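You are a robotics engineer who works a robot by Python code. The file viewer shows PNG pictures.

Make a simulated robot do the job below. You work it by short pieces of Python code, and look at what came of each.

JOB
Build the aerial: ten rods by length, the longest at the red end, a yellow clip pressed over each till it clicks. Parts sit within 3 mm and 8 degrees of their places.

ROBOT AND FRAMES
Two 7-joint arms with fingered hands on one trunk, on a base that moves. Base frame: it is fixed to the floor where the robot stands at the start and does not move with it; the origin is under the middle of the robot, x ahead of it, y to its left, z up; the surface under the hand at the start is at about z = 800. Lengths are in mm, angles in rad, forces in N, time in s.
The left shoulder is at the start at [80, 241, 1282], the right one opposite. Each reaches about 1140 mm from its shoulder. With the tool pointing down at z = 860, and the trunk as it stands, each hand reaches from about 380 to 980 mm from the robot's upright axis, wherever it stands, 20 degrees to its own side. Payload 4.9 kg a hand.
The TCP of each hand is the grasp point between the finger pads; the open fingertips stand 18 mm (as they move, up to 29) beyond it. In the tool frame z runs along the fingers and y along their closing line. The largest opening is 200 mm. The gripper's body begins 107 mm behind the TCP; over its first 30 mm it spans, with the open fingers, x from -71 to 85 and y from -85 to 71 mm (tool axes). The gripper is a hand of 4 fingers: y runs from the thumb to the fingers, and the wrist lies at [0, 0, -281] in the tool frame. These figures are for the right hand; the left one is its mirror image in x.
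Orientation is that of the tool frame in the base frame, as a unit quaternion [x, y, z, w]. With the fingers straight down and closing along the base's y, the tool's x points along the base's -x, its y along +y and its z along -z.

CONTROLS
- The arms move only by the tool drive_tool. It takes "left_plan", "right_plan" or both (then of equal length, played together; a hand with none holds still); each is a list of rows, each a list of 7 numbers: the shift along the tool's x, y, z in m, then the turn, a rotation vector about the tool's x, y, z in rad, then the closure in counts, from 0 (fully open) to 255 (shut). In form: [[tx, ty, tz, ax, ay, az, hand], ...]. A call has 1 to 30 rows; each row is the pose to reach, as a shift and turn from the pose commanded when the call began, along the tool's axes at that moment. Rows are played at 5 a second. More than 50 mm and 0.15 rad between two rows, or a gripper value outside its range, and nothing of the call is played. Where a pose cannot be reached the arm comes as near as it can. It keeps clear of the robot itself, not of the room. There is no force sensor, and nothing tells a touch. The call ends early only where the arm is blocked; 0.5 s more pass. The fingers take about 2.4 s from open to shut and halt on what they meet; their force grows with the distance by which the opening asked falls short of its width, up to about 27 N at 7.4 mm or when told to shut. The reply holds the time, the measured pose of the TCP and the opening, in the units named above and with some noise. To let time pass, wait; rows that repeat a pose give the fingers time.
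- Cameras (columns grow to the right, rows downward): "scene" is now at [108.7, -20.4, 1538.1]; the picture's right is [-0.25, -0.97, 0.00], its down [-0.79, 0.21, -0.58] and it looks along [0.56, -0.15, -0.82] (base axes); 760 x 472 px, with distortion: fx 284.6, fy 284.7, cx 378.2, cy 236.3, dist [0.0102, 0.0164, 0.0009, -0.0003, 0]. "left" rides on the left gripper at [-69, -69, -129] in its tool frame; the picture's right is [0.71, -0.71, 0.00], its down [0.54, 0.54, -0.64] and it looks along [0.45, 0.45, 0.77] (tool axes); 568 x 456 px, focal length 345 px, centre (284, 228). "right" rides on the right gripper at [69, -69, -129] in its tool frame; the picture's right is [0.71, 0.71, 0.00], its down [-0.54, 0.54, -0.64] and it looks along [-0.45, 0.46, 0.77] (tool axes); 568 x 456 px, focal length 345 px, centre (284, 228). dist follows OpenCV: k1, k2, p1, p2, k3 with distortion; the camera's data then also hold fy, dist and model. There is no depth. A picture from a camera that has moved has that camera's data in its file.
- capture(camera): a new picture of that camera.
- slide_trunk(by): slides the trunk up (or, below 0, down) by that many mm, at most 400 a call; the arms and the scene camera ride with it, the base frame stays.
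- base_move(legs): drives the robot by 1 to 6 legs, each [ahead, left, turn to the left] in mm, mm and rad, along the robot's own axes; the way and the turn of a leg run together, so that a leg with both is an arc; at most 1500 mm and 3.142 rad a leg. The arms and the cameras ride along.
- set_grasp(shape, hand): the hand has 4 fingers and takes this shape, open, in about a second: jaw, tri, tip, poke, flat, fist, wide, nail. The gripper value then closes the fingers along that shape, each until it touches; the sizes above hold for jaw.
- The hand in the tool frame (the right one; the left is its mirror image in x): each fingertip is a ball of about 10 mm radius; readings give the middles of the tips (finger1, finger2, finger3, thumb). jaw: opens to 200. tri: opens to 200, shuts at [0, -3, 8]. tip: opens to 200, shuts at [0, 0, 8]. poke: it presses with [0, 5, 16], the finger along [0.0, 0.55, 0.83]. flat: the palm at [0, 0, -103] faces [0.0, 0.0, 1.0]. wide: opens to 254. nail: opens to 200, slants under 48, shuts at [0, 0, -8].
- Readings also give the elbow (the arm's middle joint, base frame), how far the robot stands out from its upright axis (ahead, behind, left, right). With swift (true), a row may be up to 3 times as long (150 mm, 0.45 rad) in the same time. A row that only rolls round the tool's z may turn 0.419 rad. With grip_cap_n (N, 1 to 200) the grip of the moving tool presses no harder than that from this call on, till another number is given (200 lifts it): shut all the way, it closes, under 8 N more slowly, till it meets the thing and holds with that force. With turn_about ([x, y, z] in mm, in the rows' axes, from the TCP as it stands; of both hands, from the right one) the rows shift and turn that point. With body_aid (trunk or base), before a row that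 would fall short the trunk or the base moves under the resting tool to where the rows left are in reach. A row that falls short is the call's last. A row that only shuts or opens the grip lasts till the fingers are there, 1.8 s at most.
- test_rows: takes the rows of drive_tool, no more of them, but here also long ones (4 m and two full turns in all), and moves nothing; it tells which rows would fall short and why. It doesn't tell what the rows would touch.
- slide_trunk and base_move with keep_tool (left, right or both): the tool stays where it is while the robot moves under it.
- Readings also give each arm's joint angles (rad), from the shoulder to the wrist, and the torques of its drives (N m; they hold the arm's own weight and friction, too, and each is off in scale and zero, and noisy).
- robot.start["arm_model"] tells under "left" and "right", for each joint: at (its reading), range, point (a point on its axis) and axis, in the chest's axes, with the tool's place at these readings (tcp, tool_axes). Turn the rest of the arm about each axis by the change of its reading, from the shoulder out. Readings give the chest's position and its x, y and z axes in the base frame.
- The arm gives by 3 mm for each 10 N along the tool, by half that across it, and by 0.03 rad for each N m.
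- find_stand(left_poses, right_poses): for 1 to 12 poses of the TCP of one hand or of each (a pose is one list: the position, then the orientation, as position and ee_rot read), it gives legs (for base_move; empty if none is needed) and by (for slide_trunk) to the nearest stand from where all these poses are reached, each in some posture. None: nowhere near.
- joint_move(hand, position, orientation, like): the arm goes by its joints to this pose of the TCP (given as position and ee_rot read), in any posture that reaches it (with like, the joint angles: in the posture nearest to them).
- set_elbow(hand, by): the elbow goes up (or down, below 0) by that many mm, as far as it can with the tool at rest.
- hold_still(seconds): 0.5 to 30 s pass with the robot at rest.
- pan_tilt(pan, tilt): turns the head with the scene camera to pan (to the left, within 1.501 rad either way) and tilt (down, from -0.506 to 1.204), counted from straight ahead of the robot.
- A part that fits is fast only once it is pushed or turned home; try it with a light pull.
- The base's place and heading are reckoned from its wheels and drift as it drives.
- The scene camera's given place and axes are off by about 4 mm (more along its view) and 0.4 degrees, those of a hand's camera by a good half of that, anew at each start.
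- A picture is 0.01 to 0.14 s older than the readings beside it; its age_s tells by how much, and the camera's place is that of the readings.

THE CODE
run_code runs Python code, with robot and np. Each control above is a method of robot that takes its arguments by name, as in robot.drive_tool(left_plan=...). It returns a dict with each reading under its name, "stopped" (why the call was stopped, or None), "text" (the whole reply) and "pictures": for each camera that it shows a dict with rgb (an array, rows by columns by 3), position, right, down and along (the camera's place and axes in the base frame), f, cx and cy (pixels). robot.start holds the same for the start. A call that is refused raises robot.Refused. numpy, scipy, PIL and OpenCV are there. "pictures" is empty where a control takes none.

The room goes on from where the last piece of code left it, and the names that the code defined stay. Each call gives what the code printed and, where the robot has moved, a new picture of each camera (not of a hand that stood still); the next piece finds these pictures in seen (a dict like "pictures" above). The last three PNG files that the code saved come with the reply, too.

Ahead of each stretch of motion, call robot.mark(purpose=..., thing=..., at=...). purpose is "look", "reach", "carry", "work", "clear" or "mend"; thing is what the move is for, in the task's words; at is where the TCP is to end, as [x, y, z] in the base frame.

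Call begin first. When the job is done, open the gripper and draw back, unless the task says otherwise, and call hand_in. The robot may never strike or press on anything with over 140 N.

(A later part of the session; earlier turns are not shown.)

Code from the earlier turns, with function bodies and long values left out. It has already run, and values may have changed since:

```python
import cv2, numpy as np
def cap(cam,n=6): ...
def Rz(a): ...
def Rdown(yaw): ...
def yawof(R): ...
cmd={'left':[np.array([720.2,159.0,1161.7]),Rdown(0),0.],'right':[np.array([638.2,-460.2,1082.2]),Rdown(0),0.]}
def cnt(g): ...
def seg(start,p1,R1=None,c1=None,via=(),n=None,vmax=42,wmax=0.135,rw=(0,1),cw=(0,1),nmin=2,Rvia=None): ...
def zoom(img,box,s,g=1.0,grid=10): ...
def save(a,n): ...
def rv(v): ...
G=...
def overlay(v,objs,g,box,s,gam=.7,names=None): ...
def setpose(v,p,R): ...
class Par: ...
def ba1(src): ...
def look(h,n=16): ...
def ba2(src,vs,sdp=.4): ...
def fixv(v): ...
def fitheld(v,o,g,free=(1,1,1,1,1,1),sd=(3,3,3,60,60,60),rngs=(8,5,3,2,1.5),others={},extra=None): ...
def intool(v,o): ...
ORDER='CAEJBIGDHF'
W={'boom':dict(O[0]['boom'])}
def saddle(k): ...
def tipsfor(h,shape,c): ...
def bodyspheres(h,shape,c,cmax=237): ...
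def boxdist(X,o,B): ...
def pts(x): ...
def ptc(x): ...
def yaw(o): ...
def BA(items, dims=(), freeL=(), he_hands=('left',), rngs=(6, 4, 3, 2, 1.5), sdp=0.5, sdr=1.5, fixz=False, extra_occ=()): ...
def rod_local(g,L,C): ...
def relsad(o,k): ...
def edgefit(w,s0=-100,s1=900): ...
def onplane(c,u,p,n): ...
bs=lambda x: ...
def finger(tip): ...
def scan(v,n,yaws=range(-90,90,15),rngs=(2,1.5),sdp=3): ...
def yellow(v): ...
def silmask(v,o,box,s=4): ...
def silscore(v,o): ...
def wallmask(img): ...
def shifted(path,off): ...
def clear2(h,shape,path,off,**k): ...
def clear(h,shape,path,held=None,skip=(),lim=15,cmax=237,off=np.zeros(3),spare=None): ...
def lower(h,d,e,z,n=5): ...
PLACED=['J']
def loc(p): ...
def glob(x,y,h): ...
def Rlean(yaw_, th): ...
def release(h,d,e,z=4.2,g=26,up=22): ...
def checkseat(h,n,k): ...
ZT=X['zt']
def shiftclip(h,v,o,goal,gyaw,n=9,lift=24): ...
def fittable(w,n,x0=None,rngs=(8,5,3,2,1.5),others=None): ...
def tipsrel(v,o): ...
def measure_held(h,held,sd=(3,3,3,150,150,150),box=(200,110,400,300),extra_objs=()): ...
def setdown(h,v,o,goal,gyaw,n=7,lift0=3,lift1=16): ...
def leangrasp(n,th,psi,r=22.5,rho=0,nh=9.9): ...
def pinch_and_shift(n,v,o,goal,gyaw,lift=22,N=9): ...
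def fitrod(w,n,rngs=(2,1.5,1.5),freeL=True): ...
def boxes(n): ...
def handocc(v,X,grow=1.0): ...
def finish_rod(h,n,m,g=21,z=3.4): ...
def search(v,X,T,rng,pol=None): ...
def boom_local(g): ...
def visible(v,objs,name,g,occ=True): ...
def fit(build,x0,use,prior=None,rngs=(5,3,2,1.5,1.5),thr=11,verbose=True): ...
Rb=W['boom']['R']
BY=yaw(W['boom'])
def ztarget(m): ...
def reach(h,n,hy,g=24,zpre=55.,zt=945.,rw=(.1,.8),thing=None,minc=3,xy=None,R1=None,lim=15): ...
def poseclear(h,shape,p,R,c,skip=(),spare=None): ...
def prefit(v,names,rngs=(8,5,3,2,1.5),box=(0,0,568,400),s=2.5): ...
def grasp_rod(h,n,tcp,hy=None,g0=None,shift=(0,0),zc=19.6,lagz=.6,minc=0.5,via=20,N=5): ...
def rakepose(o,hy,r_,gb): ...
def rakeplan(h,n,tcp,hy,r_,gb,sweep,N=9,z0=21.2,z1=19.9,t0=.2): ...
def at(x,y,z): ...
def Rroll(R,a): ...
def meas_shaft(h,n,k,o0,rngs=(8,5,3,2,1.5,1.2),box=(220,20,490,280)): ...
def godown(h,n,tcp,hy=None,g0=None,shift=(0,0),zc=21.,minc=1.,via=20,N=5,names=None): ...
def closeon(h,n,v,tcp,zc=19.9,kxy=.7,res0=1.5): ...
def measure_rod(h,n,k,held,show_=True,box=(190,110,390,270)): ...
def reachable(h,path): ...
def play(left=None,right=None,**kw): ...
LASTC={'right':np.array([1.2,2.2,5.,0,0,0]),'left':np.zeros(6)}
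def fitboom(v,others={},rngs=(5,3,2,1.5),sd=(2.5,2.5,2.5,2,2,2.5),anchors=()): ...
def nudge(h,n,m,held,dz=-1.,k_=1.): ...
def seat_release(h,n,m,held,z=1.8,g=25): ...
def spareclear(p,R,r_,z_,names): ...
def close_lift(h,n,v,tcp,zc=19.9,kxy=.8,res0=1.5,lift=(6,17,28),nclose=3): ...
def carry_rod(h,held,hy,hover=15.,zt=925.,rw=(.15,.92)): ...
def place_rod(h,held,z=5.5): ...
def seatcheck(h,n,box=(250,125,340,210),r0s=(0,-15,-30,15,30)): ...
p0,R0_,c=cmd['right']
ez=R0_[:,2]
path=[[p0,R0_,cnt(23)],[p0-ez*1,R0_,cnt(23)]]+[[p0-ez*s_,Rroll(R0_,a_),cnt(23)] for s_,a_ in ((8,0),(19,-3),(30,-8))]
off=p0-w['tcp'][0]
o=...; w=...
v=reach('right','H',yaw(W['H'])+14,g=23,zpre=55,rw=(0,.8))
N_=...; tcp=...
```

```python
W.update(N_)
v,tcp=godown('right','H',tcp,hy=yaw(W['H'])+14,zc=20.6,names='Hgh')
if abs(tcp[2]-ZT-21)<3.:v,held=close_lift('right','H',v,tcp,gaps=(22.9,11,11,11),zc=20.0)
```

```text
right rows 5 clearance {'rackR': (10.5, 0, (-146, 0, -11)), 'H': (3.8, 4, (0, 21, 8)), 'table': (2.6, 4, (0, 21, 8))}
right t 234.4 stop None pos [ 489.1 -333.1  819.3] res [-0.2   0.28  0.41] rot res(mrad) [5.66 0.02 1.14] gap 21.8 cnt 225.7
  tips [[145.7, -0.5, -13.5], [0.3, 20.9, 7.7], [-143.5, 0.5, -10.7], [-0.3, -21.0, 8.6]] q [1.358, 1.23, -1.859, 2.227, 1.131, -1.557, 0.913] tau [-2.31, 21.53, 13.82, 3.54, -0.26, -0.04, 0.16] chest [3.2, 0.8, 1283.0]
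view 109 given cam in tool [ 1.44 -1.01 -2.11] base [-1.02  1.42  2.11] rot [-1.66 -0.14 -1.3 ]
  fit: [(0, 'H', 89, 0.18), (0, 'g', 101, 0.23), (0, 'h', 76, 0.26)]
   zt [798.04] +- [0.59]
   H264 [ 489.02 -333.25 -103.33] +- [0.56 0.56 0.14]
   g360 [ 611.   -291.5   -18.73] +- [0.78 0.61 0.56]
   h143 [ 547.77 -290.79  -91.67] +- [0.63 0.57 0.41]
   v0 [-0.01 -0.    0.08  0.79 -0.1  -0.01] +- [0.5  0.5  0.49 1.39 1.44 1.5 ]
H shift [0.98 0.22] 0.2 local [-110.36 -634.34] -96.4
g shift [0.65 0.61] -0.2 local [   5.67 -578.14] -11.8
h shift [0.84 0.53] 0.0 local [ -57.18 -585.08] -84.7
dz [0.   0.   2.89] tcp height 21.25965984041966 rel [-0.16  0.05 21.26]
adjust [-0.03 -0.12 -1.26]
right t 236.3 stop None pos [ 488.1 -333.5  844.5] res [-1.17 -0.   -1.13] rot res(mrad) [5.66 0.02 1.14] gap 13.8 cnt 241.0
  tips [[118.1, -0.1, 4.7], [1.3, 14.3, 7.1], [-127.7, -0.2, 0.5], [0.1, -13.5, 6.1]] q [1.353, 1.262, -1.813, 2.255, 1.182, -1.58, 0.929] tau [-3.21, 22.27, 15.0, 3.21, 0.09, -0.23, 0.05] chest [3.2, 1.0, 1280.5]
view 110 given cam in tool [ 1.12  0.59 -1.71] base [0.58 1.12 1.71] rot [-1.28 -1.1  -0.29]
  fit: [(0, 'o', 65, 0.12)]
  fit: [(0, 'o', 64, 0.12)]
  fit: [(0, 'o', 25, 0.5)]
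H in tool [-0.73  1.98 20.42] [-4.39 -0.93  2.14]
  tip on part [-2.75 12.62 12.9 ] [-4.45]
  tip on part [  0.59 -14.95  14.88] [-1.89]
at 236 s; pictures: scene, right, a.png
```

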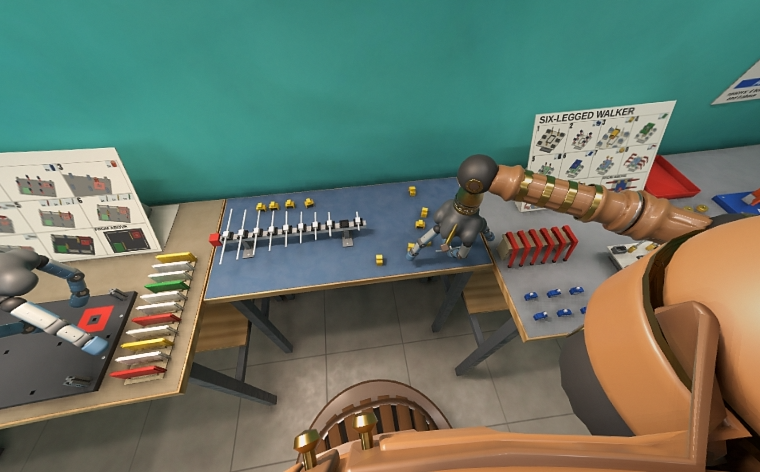

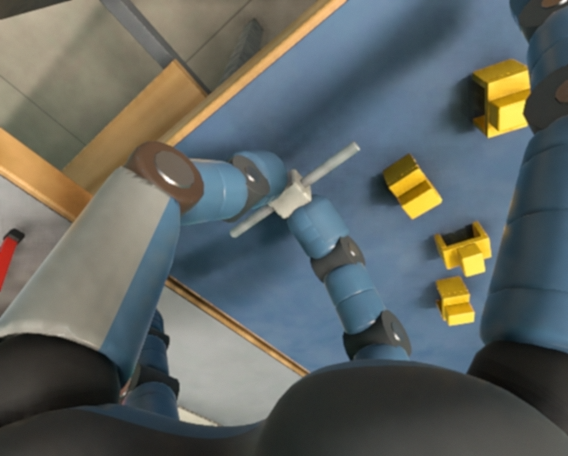

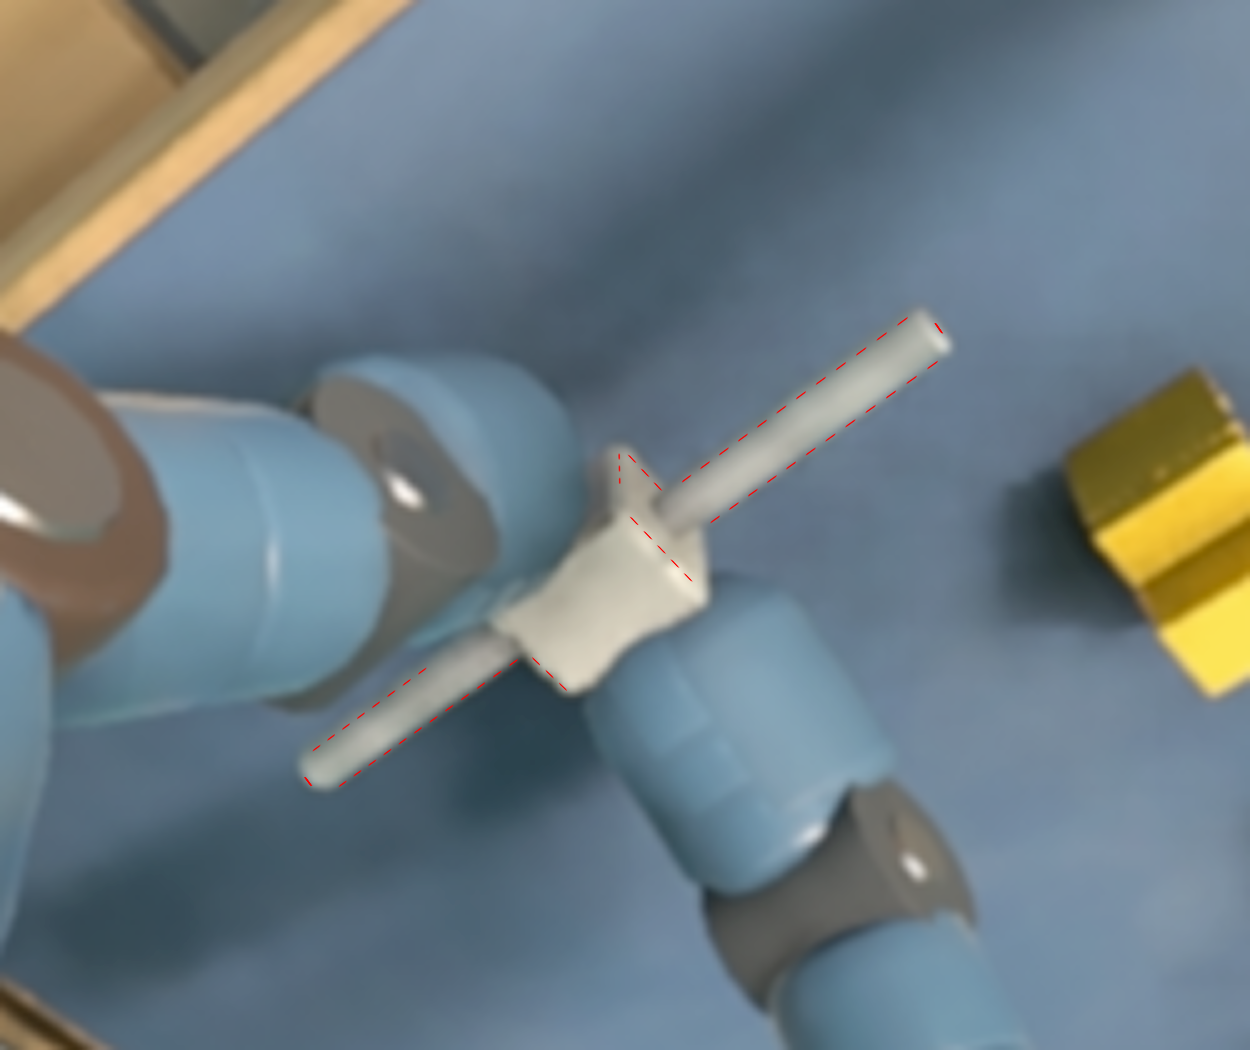

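```python
LASTC['right']=np.array([-2.3,-1.3,4.,0,0,0])
if carry_rod('right',held,BY,rw=(.15,.92)):m=place_rod('right',held,z=6.)
```

```text
right rows 18 clearance {'rackR': (11.6, 0, (-146, 0, -11)), 'boom': (10.8, 17, (-5, 1, 13)), 'F': (11.3, 17, (0, -17, 8)), 'D': (13.7, 17, (0, 20, 3))}
right t 240.4 stop None pos [636.9 -52.8 902.8] res [-0.42 -0.1   0.67] rot res(mrad) [8.09 3.82 0.65] gap 13.6 cnt 241.0
  tips [[114.9, 0.1, 7.9], [0.2, 13.6, 6.4], [-127.7, -0.2, 0.5], [0.1, -13.5, 6.1]] q [0.56, 1.4, -1.635, 1.831, 1.391, -1.545, -0.251] tau [-2.64, 28.47, 17.44, 1.41, -0.09, -0.28, 0.02] chest [5.3, 2.5, 1278.9]
view 111 given cam in tool [ 0.43  0.04 -1.76] base [-0.42  0.04  1.76] rot [-0.57 -1.96  0.19]
  boom fit 184 0.07 correction [-2.29 -0.58  4.33 -0.35  0.06  2.66] others [(184, np.float64(0.0)), (184, np.float64(0.0)), (184, np.float64(0.0)), (184, np.float64(0.0)), (66, np.float64(5.8))]
  fit: [(0, 'o', 62, 0.2)]
H rel saddle [ 0.47 -0.58 19.85] [ 0.14 -0.24  2.65] in tool [-0.49  2.18 20.57] tips y 1.15 res z 0.7
right t 241.8 stop None pos [635.9 -51.9 889.4] res [-1.03  0.17  1.13] rot res(mrad) [8.09 3.81 3.16] gap 13.7 cnt 241.0
  tips [[114.9, 0.1, 7.9], [0.1, 14.5, 6.8], [-127.7, -0.2, 0.5], [0.1, -13.5, 6.1]] q [0.559, 1.382, -1.649, 1.824, 1.37, -1.534, -0.253] tau [-2.8, 28.84, 18.03, 1.73, -0.13, -0.22, 0.23] chest [5.4, 2.6, 1278.8]
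view 112 given cam in tool [ 0.63 -0.08 -0.96] base [-0.62 -0.06  0.96] rot [ 0.05 -3.26  1.37]
  boom fit 156 0.06 correction [-1.98 -0.72  4.2  -0.11 -0.09  2.26] others [(156, np.float64(0.0)), (156, np.float64(0.0)), (156, np.float64(0.0)), (134, np.float64(2.6)), (52, np.float64(4.4))]
  fit: [(0, 'o', 65, 0.18)]
H rel saddle [-0.14  0.3   6.22] [-0.65 -1.13  1.54] in tool [-0.77  2.22 20.68] tips y 1.6 res z 1.1
at 242 s; pictures: scene, right, a.png
```

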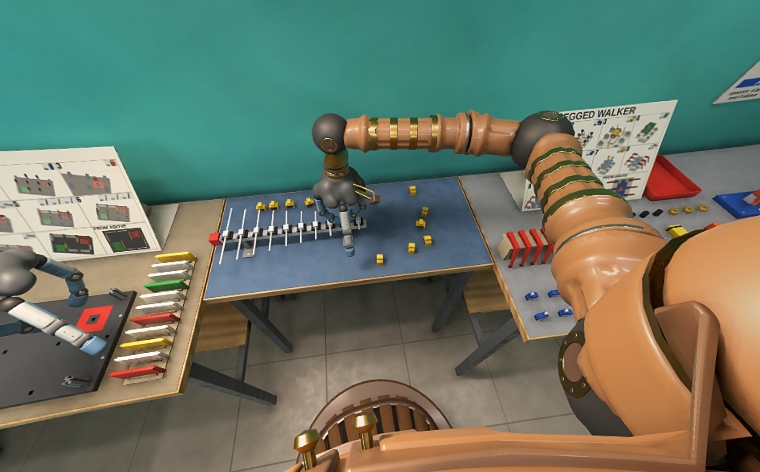

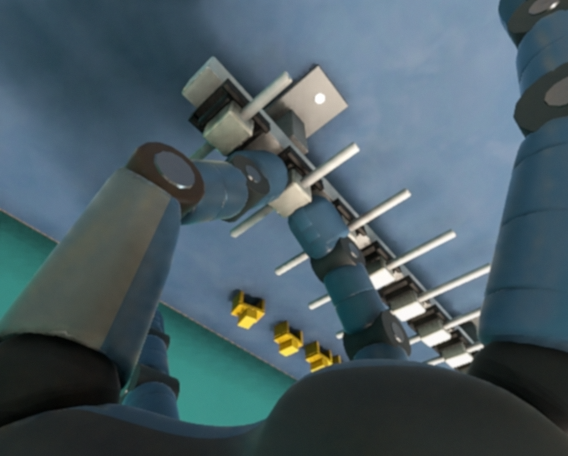

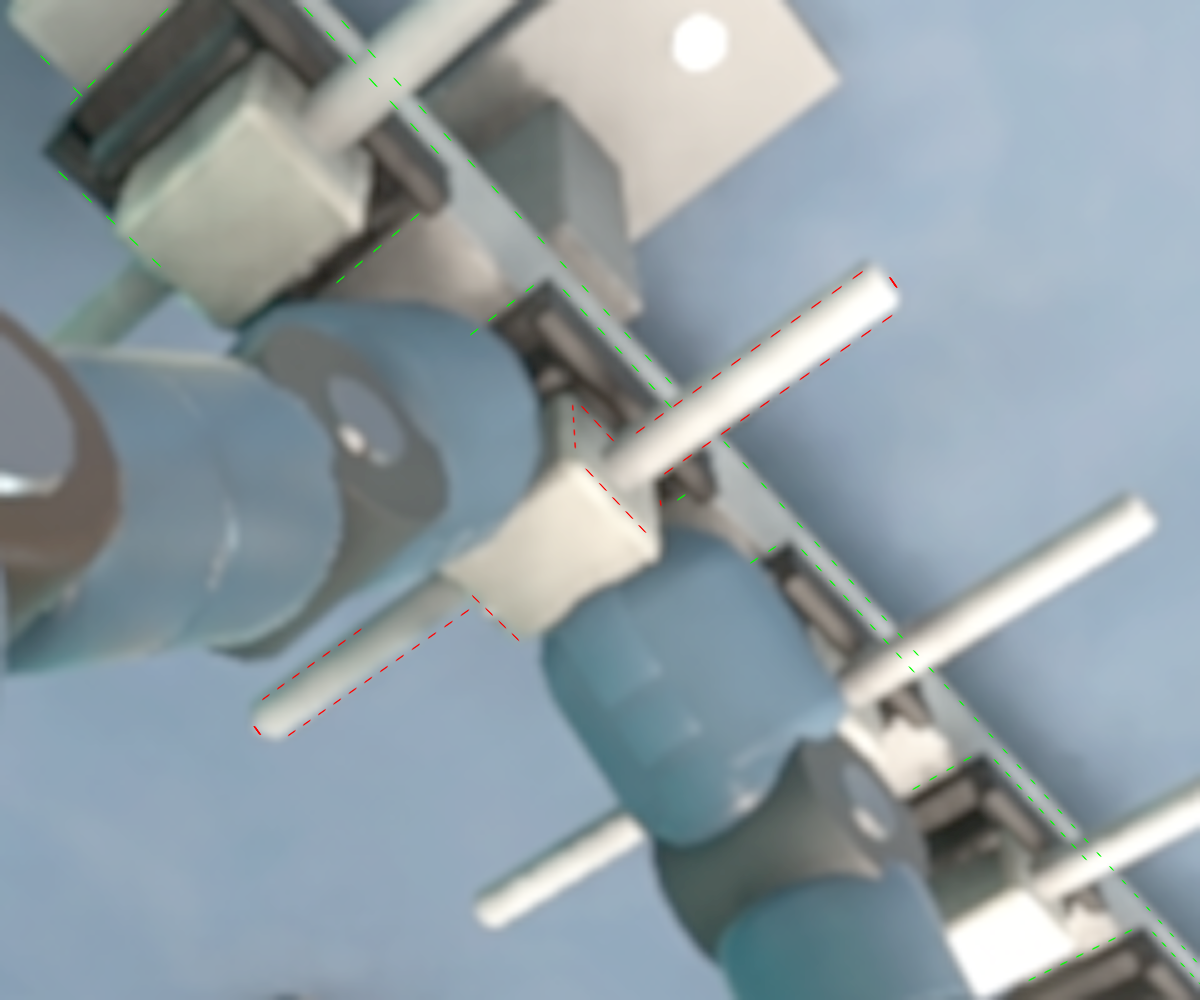

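```python
m[2][1]=0.;m[3][0]*=.5
m,ok=seat_release('right','H',m,held,z=1.5,g=23);print(ok)
```

```text
right t 242.7 stop None pos [637.  -51.5 886.1] res [-0.01  0.58  2.54] rot res(mrad) [ 6.04  1.87 -0.51] gap 13.7 cnt 241.0
  tips [[114.9, 0.1, 7.9], [0.2, 13.6, 7.2], [-127.7, -0.2, 0.5], [0.1, -13.5, 6.1]] q [0.557, 1.377, -1.653, 1.817, 1.367, -1.531, -0.257] tau [-2.76, 27.59, 16.77, 0.14, -0.47, -0.13, 0.04] chest [5.0, 1.1, 1278.5]
view 113 given cam in tool [ 0.55  0.9  -0.96] base [-0.51  0.92  0.97] rot [ 1.71  0.77 -1.14]
  boom fit 152 0.05 correction [-2.44 -1.07  4.58  0.8  -0.21  0.61] others [(152, np.float64(0.0)), (152, np.float64(0.0)), (152, np.float64(0.0)), (152, np.float64(0.0)), (55, np.float64(5.9))]
  fit: [(0, 'o', 63, 0.19)]
H rel saddle [0.6  0.54 3.34] [-0.65 -2.09  2.23] in tool [-0.97  2.41 20.63] tips y 1.15 res z 2.5
right t 245.0 stop None pos [637.4 -51.8 907.7] res [0.39 0.28 0.14] rot res(mrad) [ 8.08  3.83 -0.51] gap 23.2 cnt 225.7
  tips [[143.5, 0.0, -10.9], [-0.6, 21.0, 8.7], [-142.5, -0.4, -9.9], [0.2, -21.6, 7.7]] q [0.56, 1.408, -1.63, 1.833, 1.4, -1.546, -0.25] tau [-4.1, 28.03, 18.2, 1.81, 0.0, -0.36, 0.19] chest [4.9, 0.6, 1278.7]
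view 114 given cam in tool [ 1.43 -0.77 -1.46] base [-1.46 -0.72  1.46] rot [-0.44 -1.37  0.66]
  boom fit 194 0.07 correction [-2.46 -1.86  4.98  0.61 -0.12  0.42] others [(194, np.float64(0.0)), (194, np.float64(0.0)), (194, np.float64(0.0)), (193, np.float64(0.0)), (163, np.float64(3.5))]
  fit: [(0, 'o', 68, 0.11)]
H seat [ 0.33  0.59 -0.14] [-0.73 -1.1   3.67]
True
at 245 s; pictures: scene, right, a.png
```

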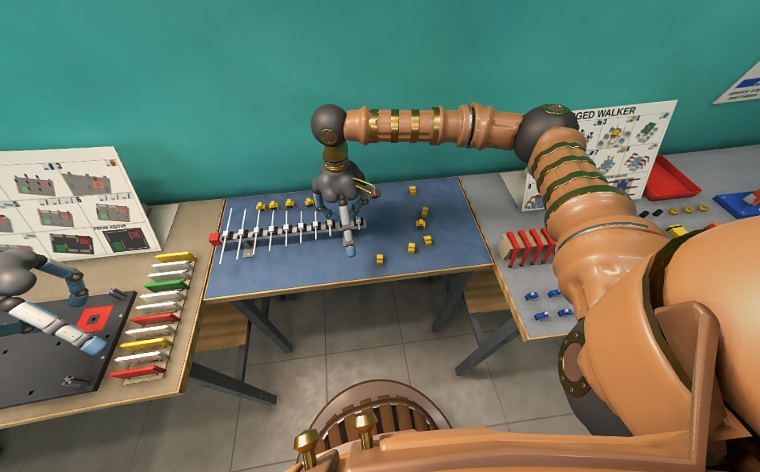

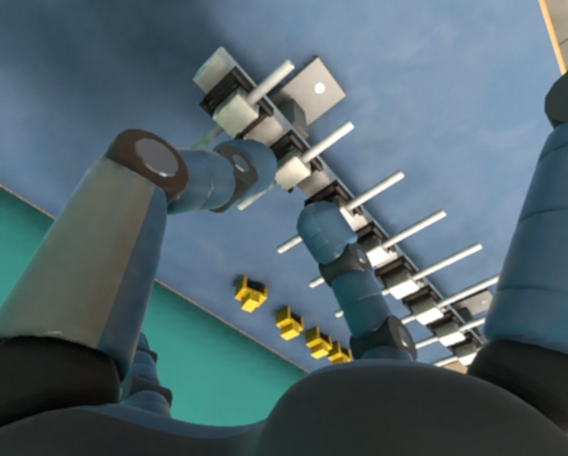

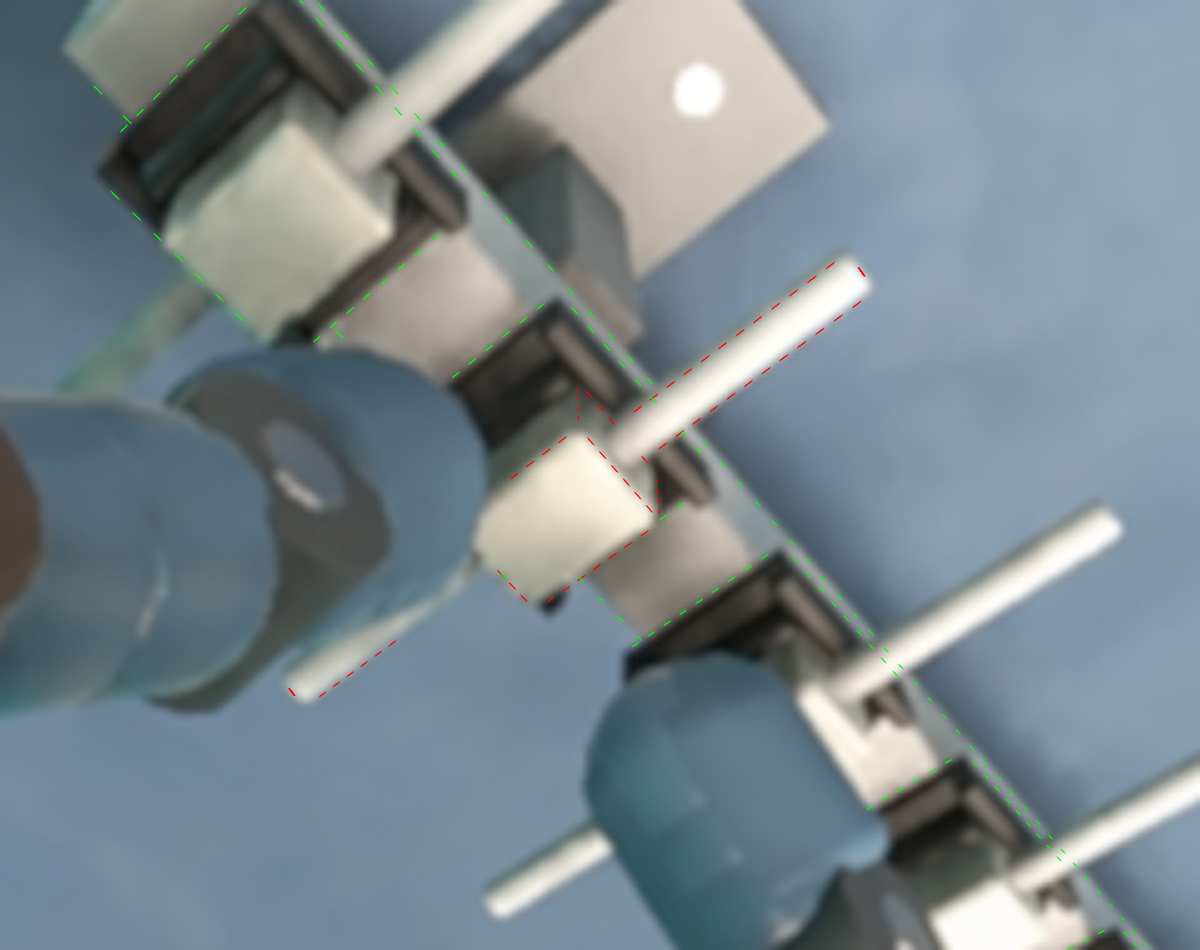

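```python
SH={'left':'tip','right':'tip'}
p0,R0_,c=cmd['right'];tg=p0+Rb@[-22,-22,36]
robot.mark(purpose='reach',thing='yellow clip',at=list(map(float,W['j']['p']+[0,0,33.5])))
play(right=seg(cmd['right'],tg,via=[p0+[0,0,22]],n=3))
last=robot.set_grasp(shape='jaw',hand='right');SH['right']='jaw';cmd['right'][2]=0.
print(last['text'][:900])
```

```text
right t 246.1 stop None pos [613.3 -70.8 944. ] res [0.79 0.46 0.44] rot res(mrad) [10.   -0.21 -2.51] gap 23.3 cnt 225.7
  tips [[146.7, -0.2, -13.2], [-0.6, 21.0, 8.7], [-147.0, 0.6, -13.1], [0.2, -21.6, 7.7]] q [0.618, 1.436, -1.587, 1.937, 1.44, -1.593, -0.209] tau [-3.81, 27.95, 18.15, 0.54, 0.02, -0.33, 0.05] chest [4.7, 0.4, 1278.7]
time_s: 247.0
left_position: [470.0, 533.0, 984.4]
left_ee_rot: [0.924, 0.383, -0.003, -0.001]
left_finger_gap: 27.8
left_shape: tip
left_fingertips: [[-145.7, 0.4, -12.5], [-0.2, 22.5, 7.3], [144.9, 0.3, -11.8], [-0.3, -22.7, 8.4]]
left_joint angles: [1.653, 1.574, -1.6, 2.15, 1.557, -1.546, -0.288]
left_joint torques: [1.97, 26.23, 15.27, -1.2, 0.38, 0.1, 0.24]
left_elbow: [84.2, 687.9, 1279.0]
right_position: [613.4, -70.9, 943.8]
right_ee_rot: [0.022, 1.0, 0.004, -0.001]
right_finger_gap: 190.2
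right_shape: jaw
right_fingertips: [[110.8, 0.2, 8.1], [-0.2, 108.1, 7.3], [-110.8, 0.4, 6.5], [0.3, -109.5, 9.5]]
right_joint angles: [0.616, 1.436, -1.587, 1.936, 1.442, -1.595, -0.211]
right_joint torques: [-3.31, 28.62, 17.75, 1.29, -0.15, -0.27, 0.07]
right_elbow: [465.5, -463.5, 1219.1]
trunk travel left (down, up): [-300.0, 540.0]
robot x, y, heading: [4.5, -1.6, -0.004]
stands out: [73
at 247 s; pictures: scene, right
```

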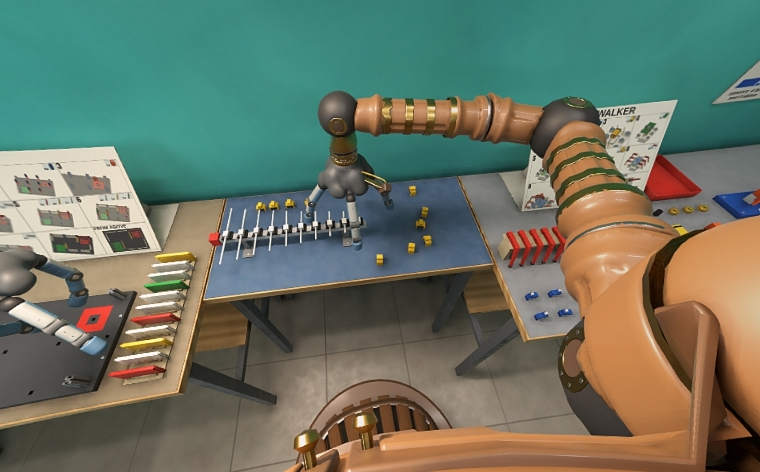

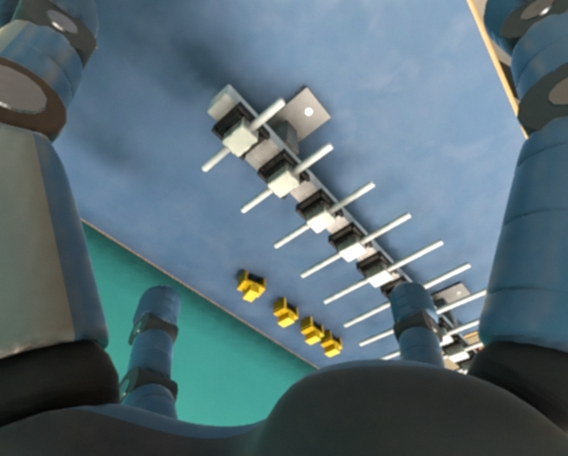

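```python
v=look('right',20);w=fitboom(v,{m_:W[m_] for m_ in PLACED})
for n in 'FHDGIBJ':
    o=W[n];oth={**{m_:W[m_] for m_ in PLACED if m_!=n},'boom':W['boom']}
    bld=lambda x:([w],[dict(oth,o=dict(o,p=o['p']+Rb@[x[0],x[1],0],R=Rb@Rz(x[2]),L=o['L']+x[3]))],G)
    x=fit(bld,np.zeros(4),[(0,'o')],lambda x:x/[2,2,3,8],rngs=(4,3,2,1.5),verbose=False);print(n,ORDER.index(n)+1,x[:3],'L',round(o['L']+x[3],1),fit.n)
save(overlay(w,{n:W[n] for n in PLACED},G,(190,70,510,390),4.2,.8),'a.png')
s=cap('scene',12);save(zoom(s['rgb'],(200,185,400,285),7,.9),'s.png')
```

```text
view 115 given cam in tool [ 1.7   0.59 -3.19] base [-1.67  0.63  3.2 ] rot [-0.25  0.93  1.95]
  boom fit 212 0.06 correction [-3.17 -0.52  5.33  0.48 -0.65  2.  ] others [(212, np.float64(0.0)), (212, np.float64(0.0)), (212, np.float64(0.0)), (212, np.float64(0.0)), (97, np.float64(5.4))]
F 10 [0.04 0.37 0.01] L 69.8 104
H 9 [0.32 0.23 0.08] L 79.6 95
D 8 [0.27 1.11 0.08] L 90.6 95
G 7 [0.04 0.75 0.05] L 103.0 94
I 6 [-0.03  0.96  0.19] L 116.3 95
B 5 [0.38 1.39 1.99] L 130.4 50
J 4 [ 0.16  2.11 -0.12] L 145.7 38
at 247 s; pictures: a.png, s.png
```

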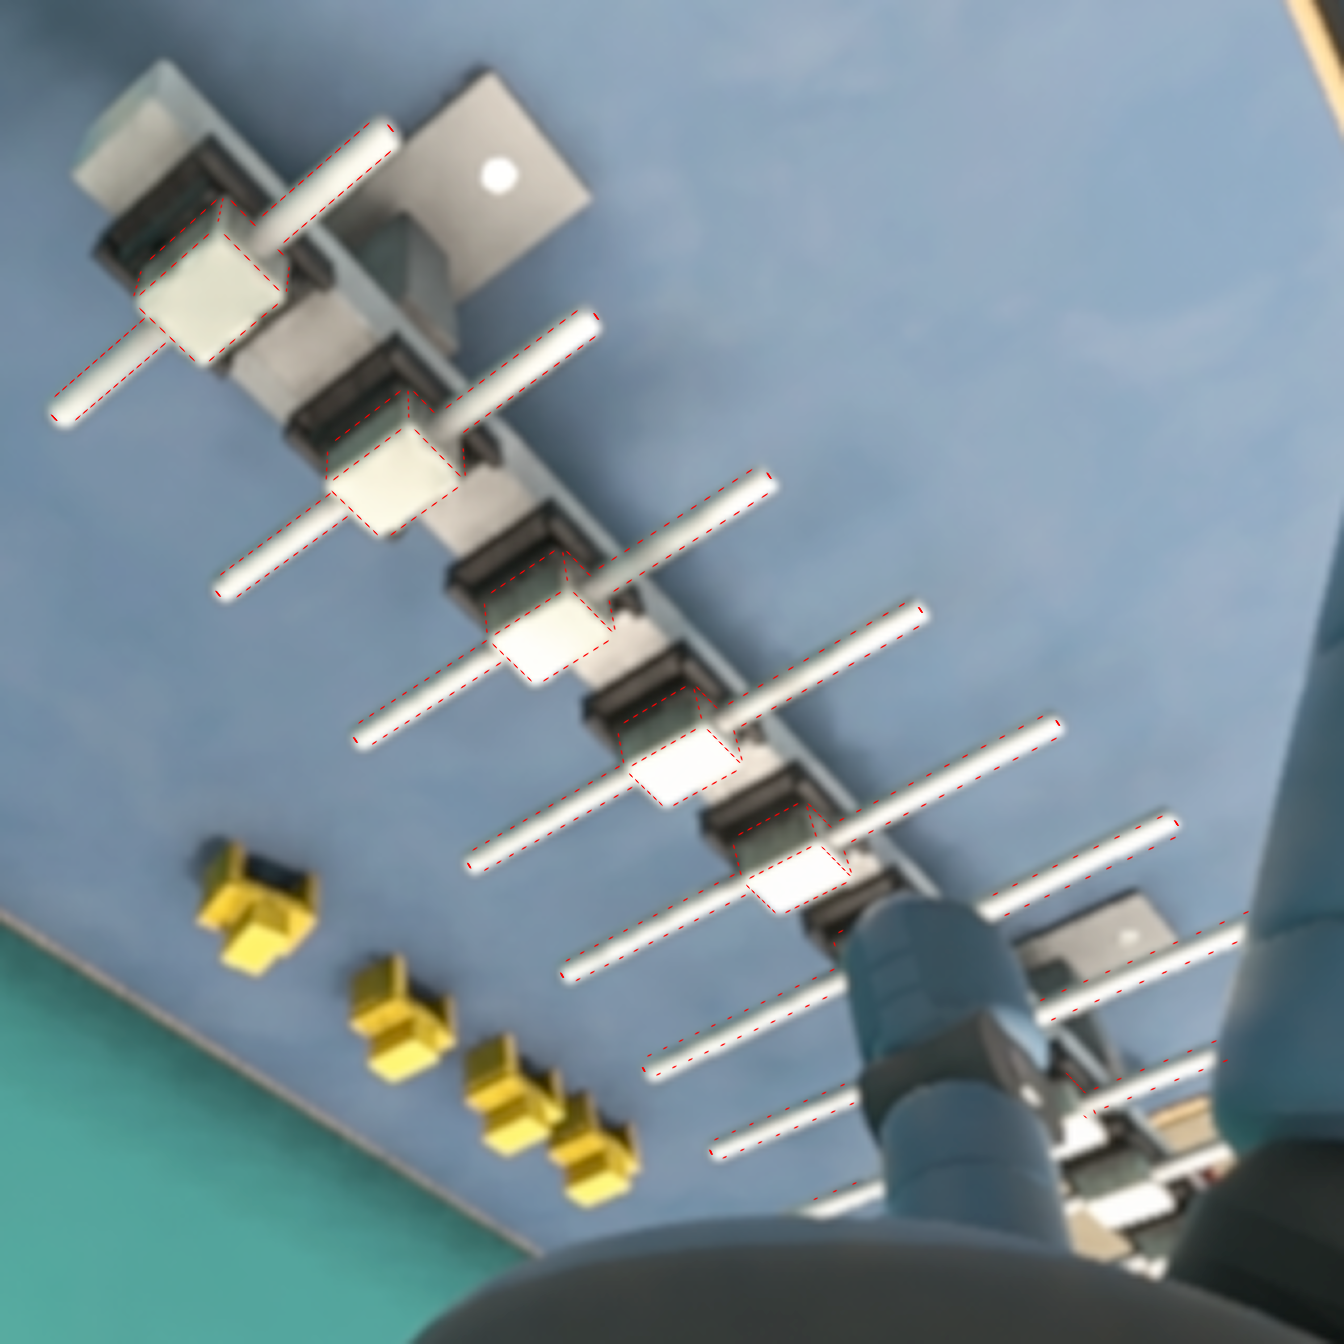

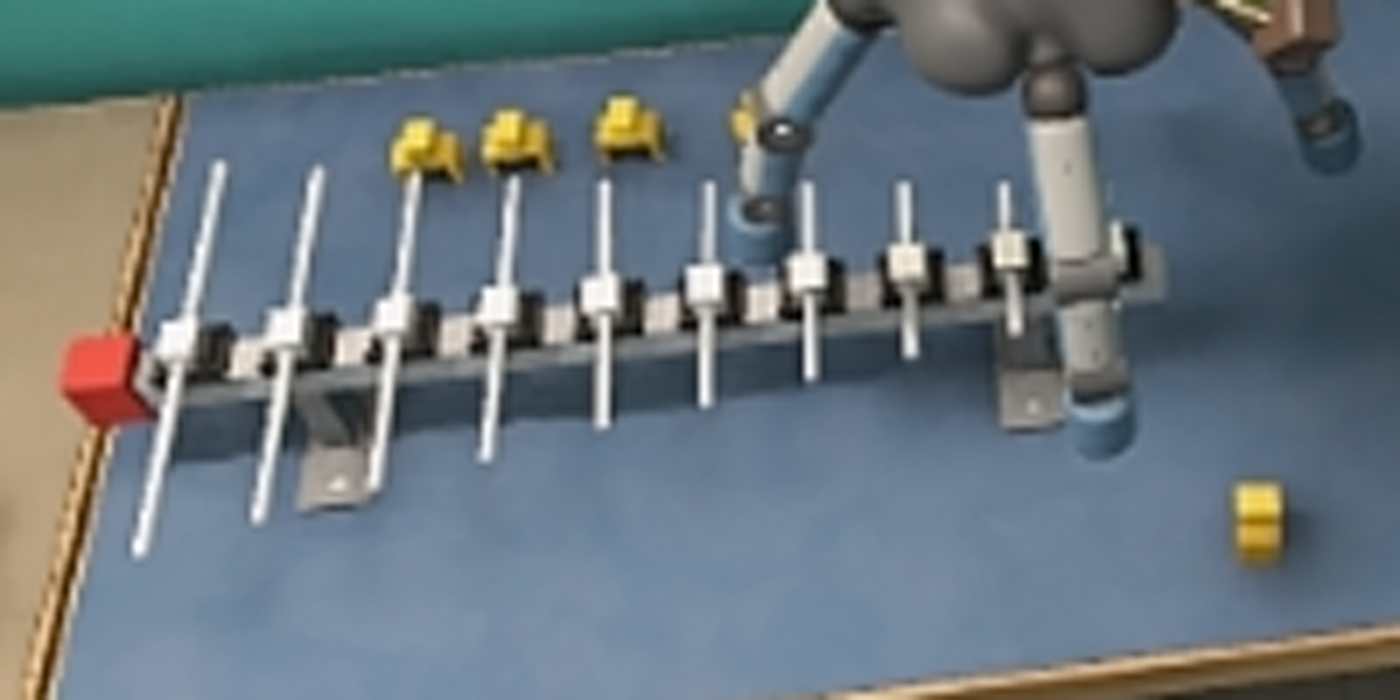

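```python
def reach_clip(h,n,hy,g=26,zpre=66.,zt=940.,rw=(.1,.85),minc=3,nmin=2,R1=None,via=None,cw=None,xy=None):
    p0,R0_,c=cmd[h];tgt=(W[n]['p'] if xy is None else np.r_[xy,ZT])+[0,0,zpre];dv=(tgt-p0)*[1,1,0]
    if via is None:via=[np.r_[(p0+dv*.05)[:2],zt],np.r_[(p0+dv*.35)[:2],zt+8],np.r_[(tgt-dv*.15)[:2],zt],np.r_[tgt[:2],zt-20]]
    path=seg(cmd[h],tgt,Rdown(hy) if R1 is None else R1,cnt(g),via=via,rw=rw,cw=cw or ((.3,.31) if abs(cnt(g)-c)<25 else (0,.95)),vmax=44,wmax=.14,nmin=nmin)
    if clear(h,SH[h],path)<minc:print('not run');return None
    robot.mark(purpose='reach',thing='yellow clip',at=list(map(float,W[n]['p']+[0,0,33.5])))
    play(**{h:path},grip_cap_n=200);return look(h,20)
p0=cmd['right'][0];tg=W['j']['p']
v=reach_clip('right','j',yaw(W['j'])+90,g=26,nmin=14,via=[np.r_[(p0*.4+tg*.6)[:2],940],np.r_[tg[:2],925]])
if v:
    N_,tcp=prefit(v,'j',box=(120,20,480,330),s=4);print(tcp-v['tcp'][0])
```

```text
right rows 14 clearance {}
right t 250.4 stop None pos [ 516.4 -130.4  866.7] res [-0.14  0.13 -0.23] rot res(mrad) [ 5.7  -2.75  2.85] gap 27.5 cnt 221.8
  tips [[21.3, 0.0, 6.5], [0.3, 20.3, 7.5], [-22.5, -0.5, 6.9], [0.1, -22.9, 7.7]] q [0.829, 1.339, -1.772, 2.201, 1.262, -1.541, 0.08] tau [-2.37, 24.1, 15.61, 1.85, -0.01, -0.2, 0.09] chest [4.6, 1.7, 1281.6]
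view 116 given cam in tool [ 0.09  1.22 -2.61] base [0.21 1.19 2.62] rot [ 0.29 -0.52 -0.15]
  fit: [(0, 'j', 50, 0.12)]
   zt [797.26] +- [1.85]
   j94 [ 520.83 -129.26 -103.44] +- [0.97 0.78 0.73]
   v0 [-0.01 -0.    0.1   0.11  0.06  0.  ] +- [0.5  0.5  0.5  1.49 1.48 1.5 ]
j shift [4.29 1.27] 1.2 local [-103.47 -427.99] -96.5
[0.   0.   3.67]
at 250 s; pictures: scene, right, a.png
```

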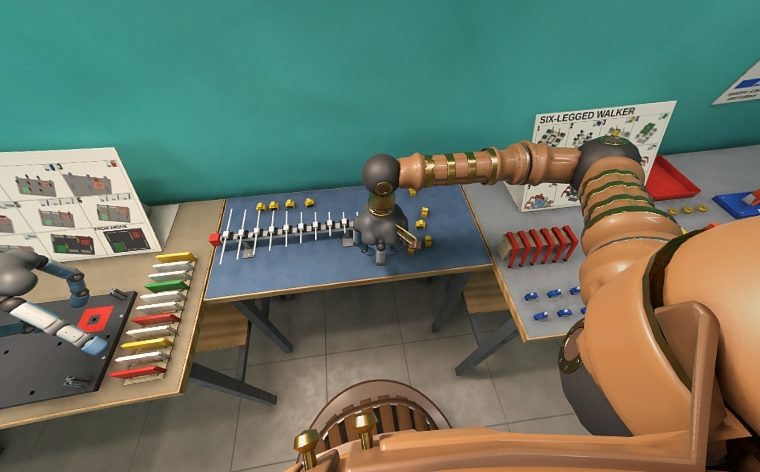

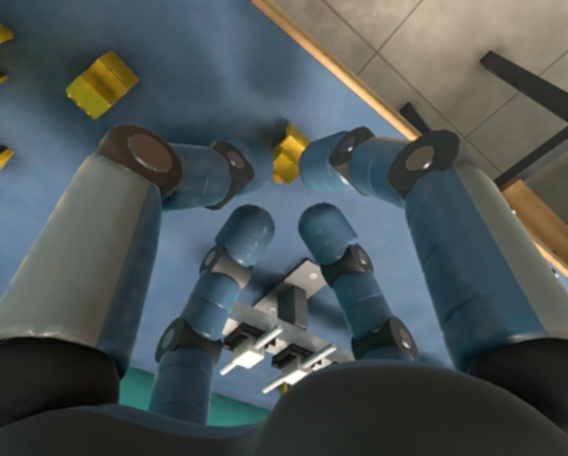

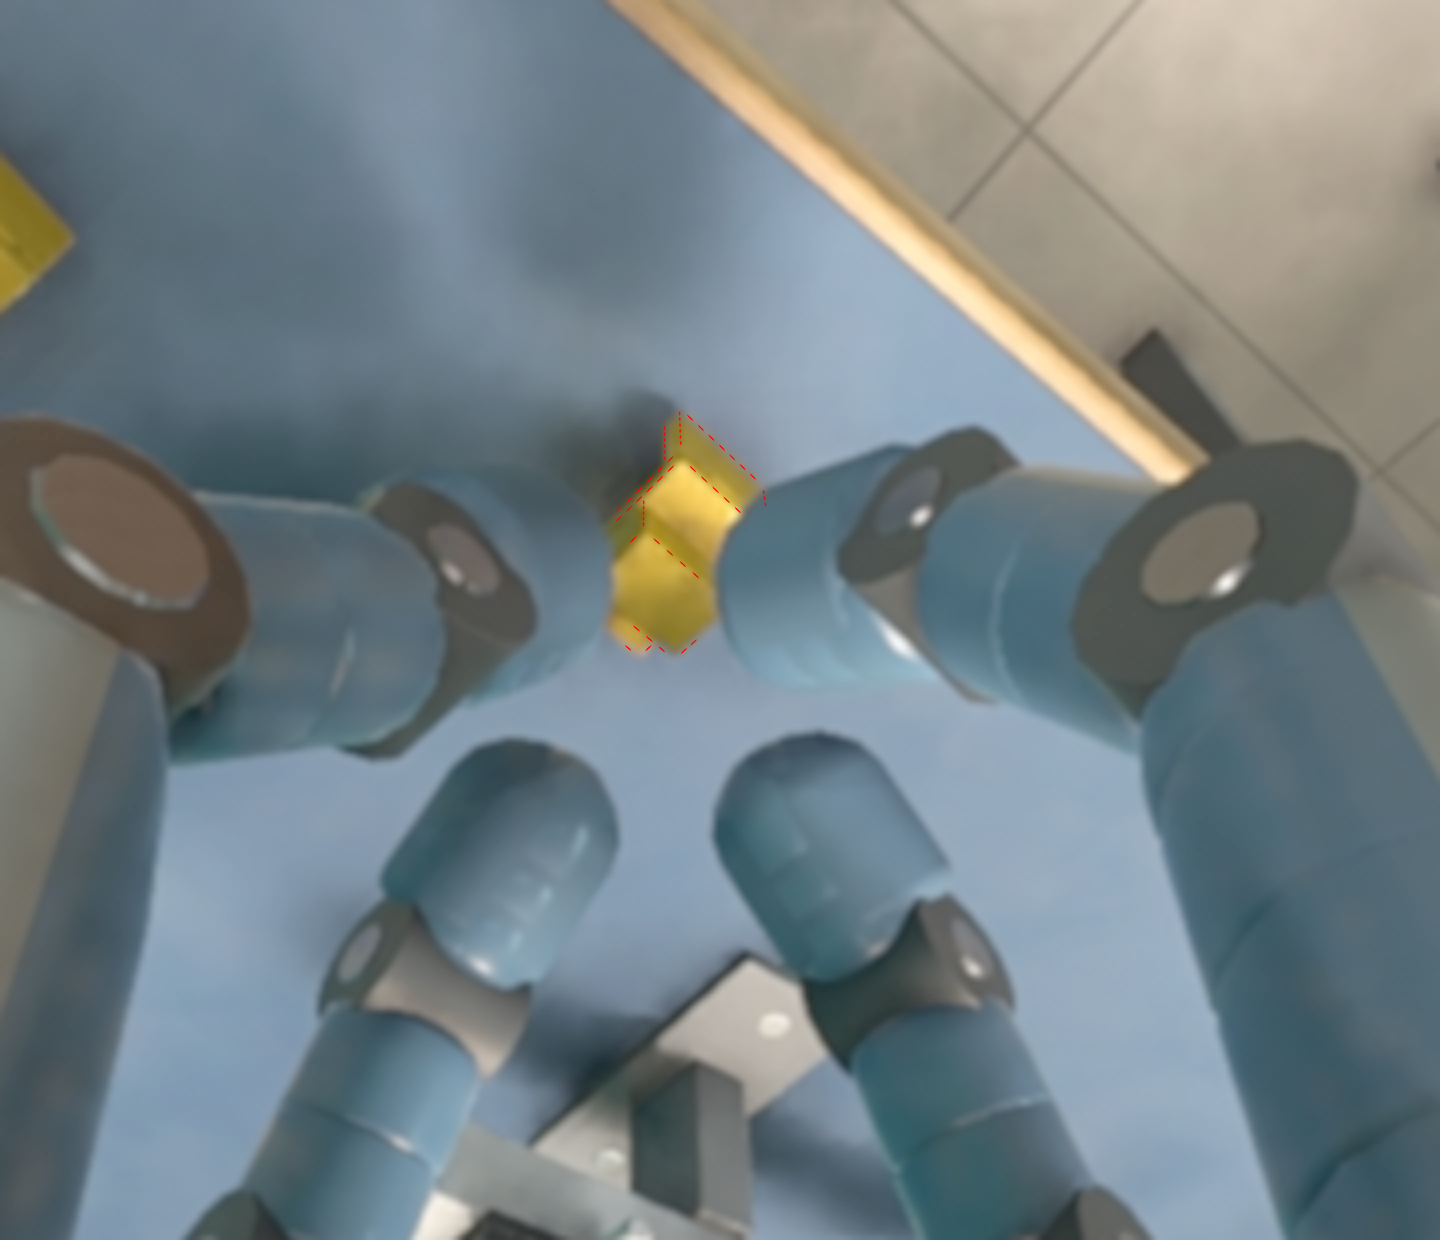

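```python
N_,tcp=prefit(v,'ji',box=(0,0,480,330),s=3);W.update(N_)
def clip_down(h,n,tcp,hy=None,g=46,zc=34.,names=None,N=5,minc=2.):
    o=W[n];off=cmd[h][0]-tcp;goal=o['p']+[0,0,zc]
    cur=yawof(cmd[h][1]);hy=yaw(o)+90 if hy is None else hy;hy=cur+(hy-cur+90)%180-90
    path=seg(cmd[h],goal+off,Rdown(hy),cnt(g),via=[goal+off+[0,0,24]],n=N,rw=(0,.6),cw=(0,.3))
    if clear(h,SH[h],path,off=off)<minc:print('not run');return None
    robot.mark(purpose='reach',thing='yellow clip',at=list(map(float,goal)))
    play(**{h:path},grip_cap_n=200);v=look(h,24)
    N_,tcp=prefit(v,names or n,box=(150,40,430,290),s=5);W.update(N_);print('dz',tcp-v['tcp'][0],'clip in tool',v['tcp'][1].T@(W[n]['p']-tcp),'yaw',(yaw(W[n])-yawof(v['tcp'][1])+45)%90-45)
    return v,tcp
v,tcp=clip_down('right','j',tcp,names='ji')
```

```text
fit: [(0, 'j', 48, 0.17), (0, 'i', 81, 0.16)]
   zt [799.29] +- [1.53]
   j94 [ 520.06 -129.89 -104.62] +- [0.86 0.74 0.78]
   i848 [ 534.21 -231.79 -114.26] +- [0.97 0.72 0.39]
   v0 [-0.01 -0.01  0.05  0.17  0.27 -0.  ] +- [0.5  0.5  0.49 1.47 1.47 1.5 ]
j shift [3.52 0.64] 0.0 local [-104.16 -428.71] -97.7
i shift [0.27 2.99] -0.2 local [ -77.78 -528.16] -107.3
right rows 5 clearance {'j': (11.1, 4, (-33, 0, 8))}
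right t 251.7 stop None pos [ 519.7 -128.8  834.8] res [-0.5   1.21  1.29] rot res(mrad) [ 7.94 -1.02  4.55] gap 45.0 cnt 196.4
  tips [[32.3, 0.6, 8.2], [0.3, 32.0, 8.7], [-32.4, 0.0, 7.7], [-0.7, -32.0, 8.0]] q [0.827, 1.302, -1.822, 2.161, 1.206, -1.511, 0.058] tau [-2.78, 23.94, 15.7, 3.71, -0.14, -0.22, 0.18] chest [4.6, 1.6, 1281.6]
view 117 given cam in tool [ 0.78  0.99 -0.87] base [-0.51  1.15  0.88] rot [-0.57 -0.71 -2.24]
  fit: [(0, 'j', 94, 0.14), (0, 'i', 46, 0.09)]
   zt [797.99] +- [1.04]
   j616 [ 520.79 -127.43 -103.1 ] +- [0.73 0.65 0.45]
   i124 [ 535.17 -231.   -114.6 ] +- [0.79 0.66 0.53]
   v0 [-0.   -0.01  0.08  0.17  0.   -0.01] +- [0.5  0.5  0.49 1.47 1.46 1.5 ]
j shift [0.73 2.46] 1.5 local [-103.74 -426.18] -96.2
i shift [0.96 0.79] -0.3 local [ -76.92 -527.25] -107.6
dz [0.   0.   2.94] clip in tool [-0.75  1.31 36.82] yaw 1.2591665400590841
at 252 s; pictures: scene, right, a.png
```

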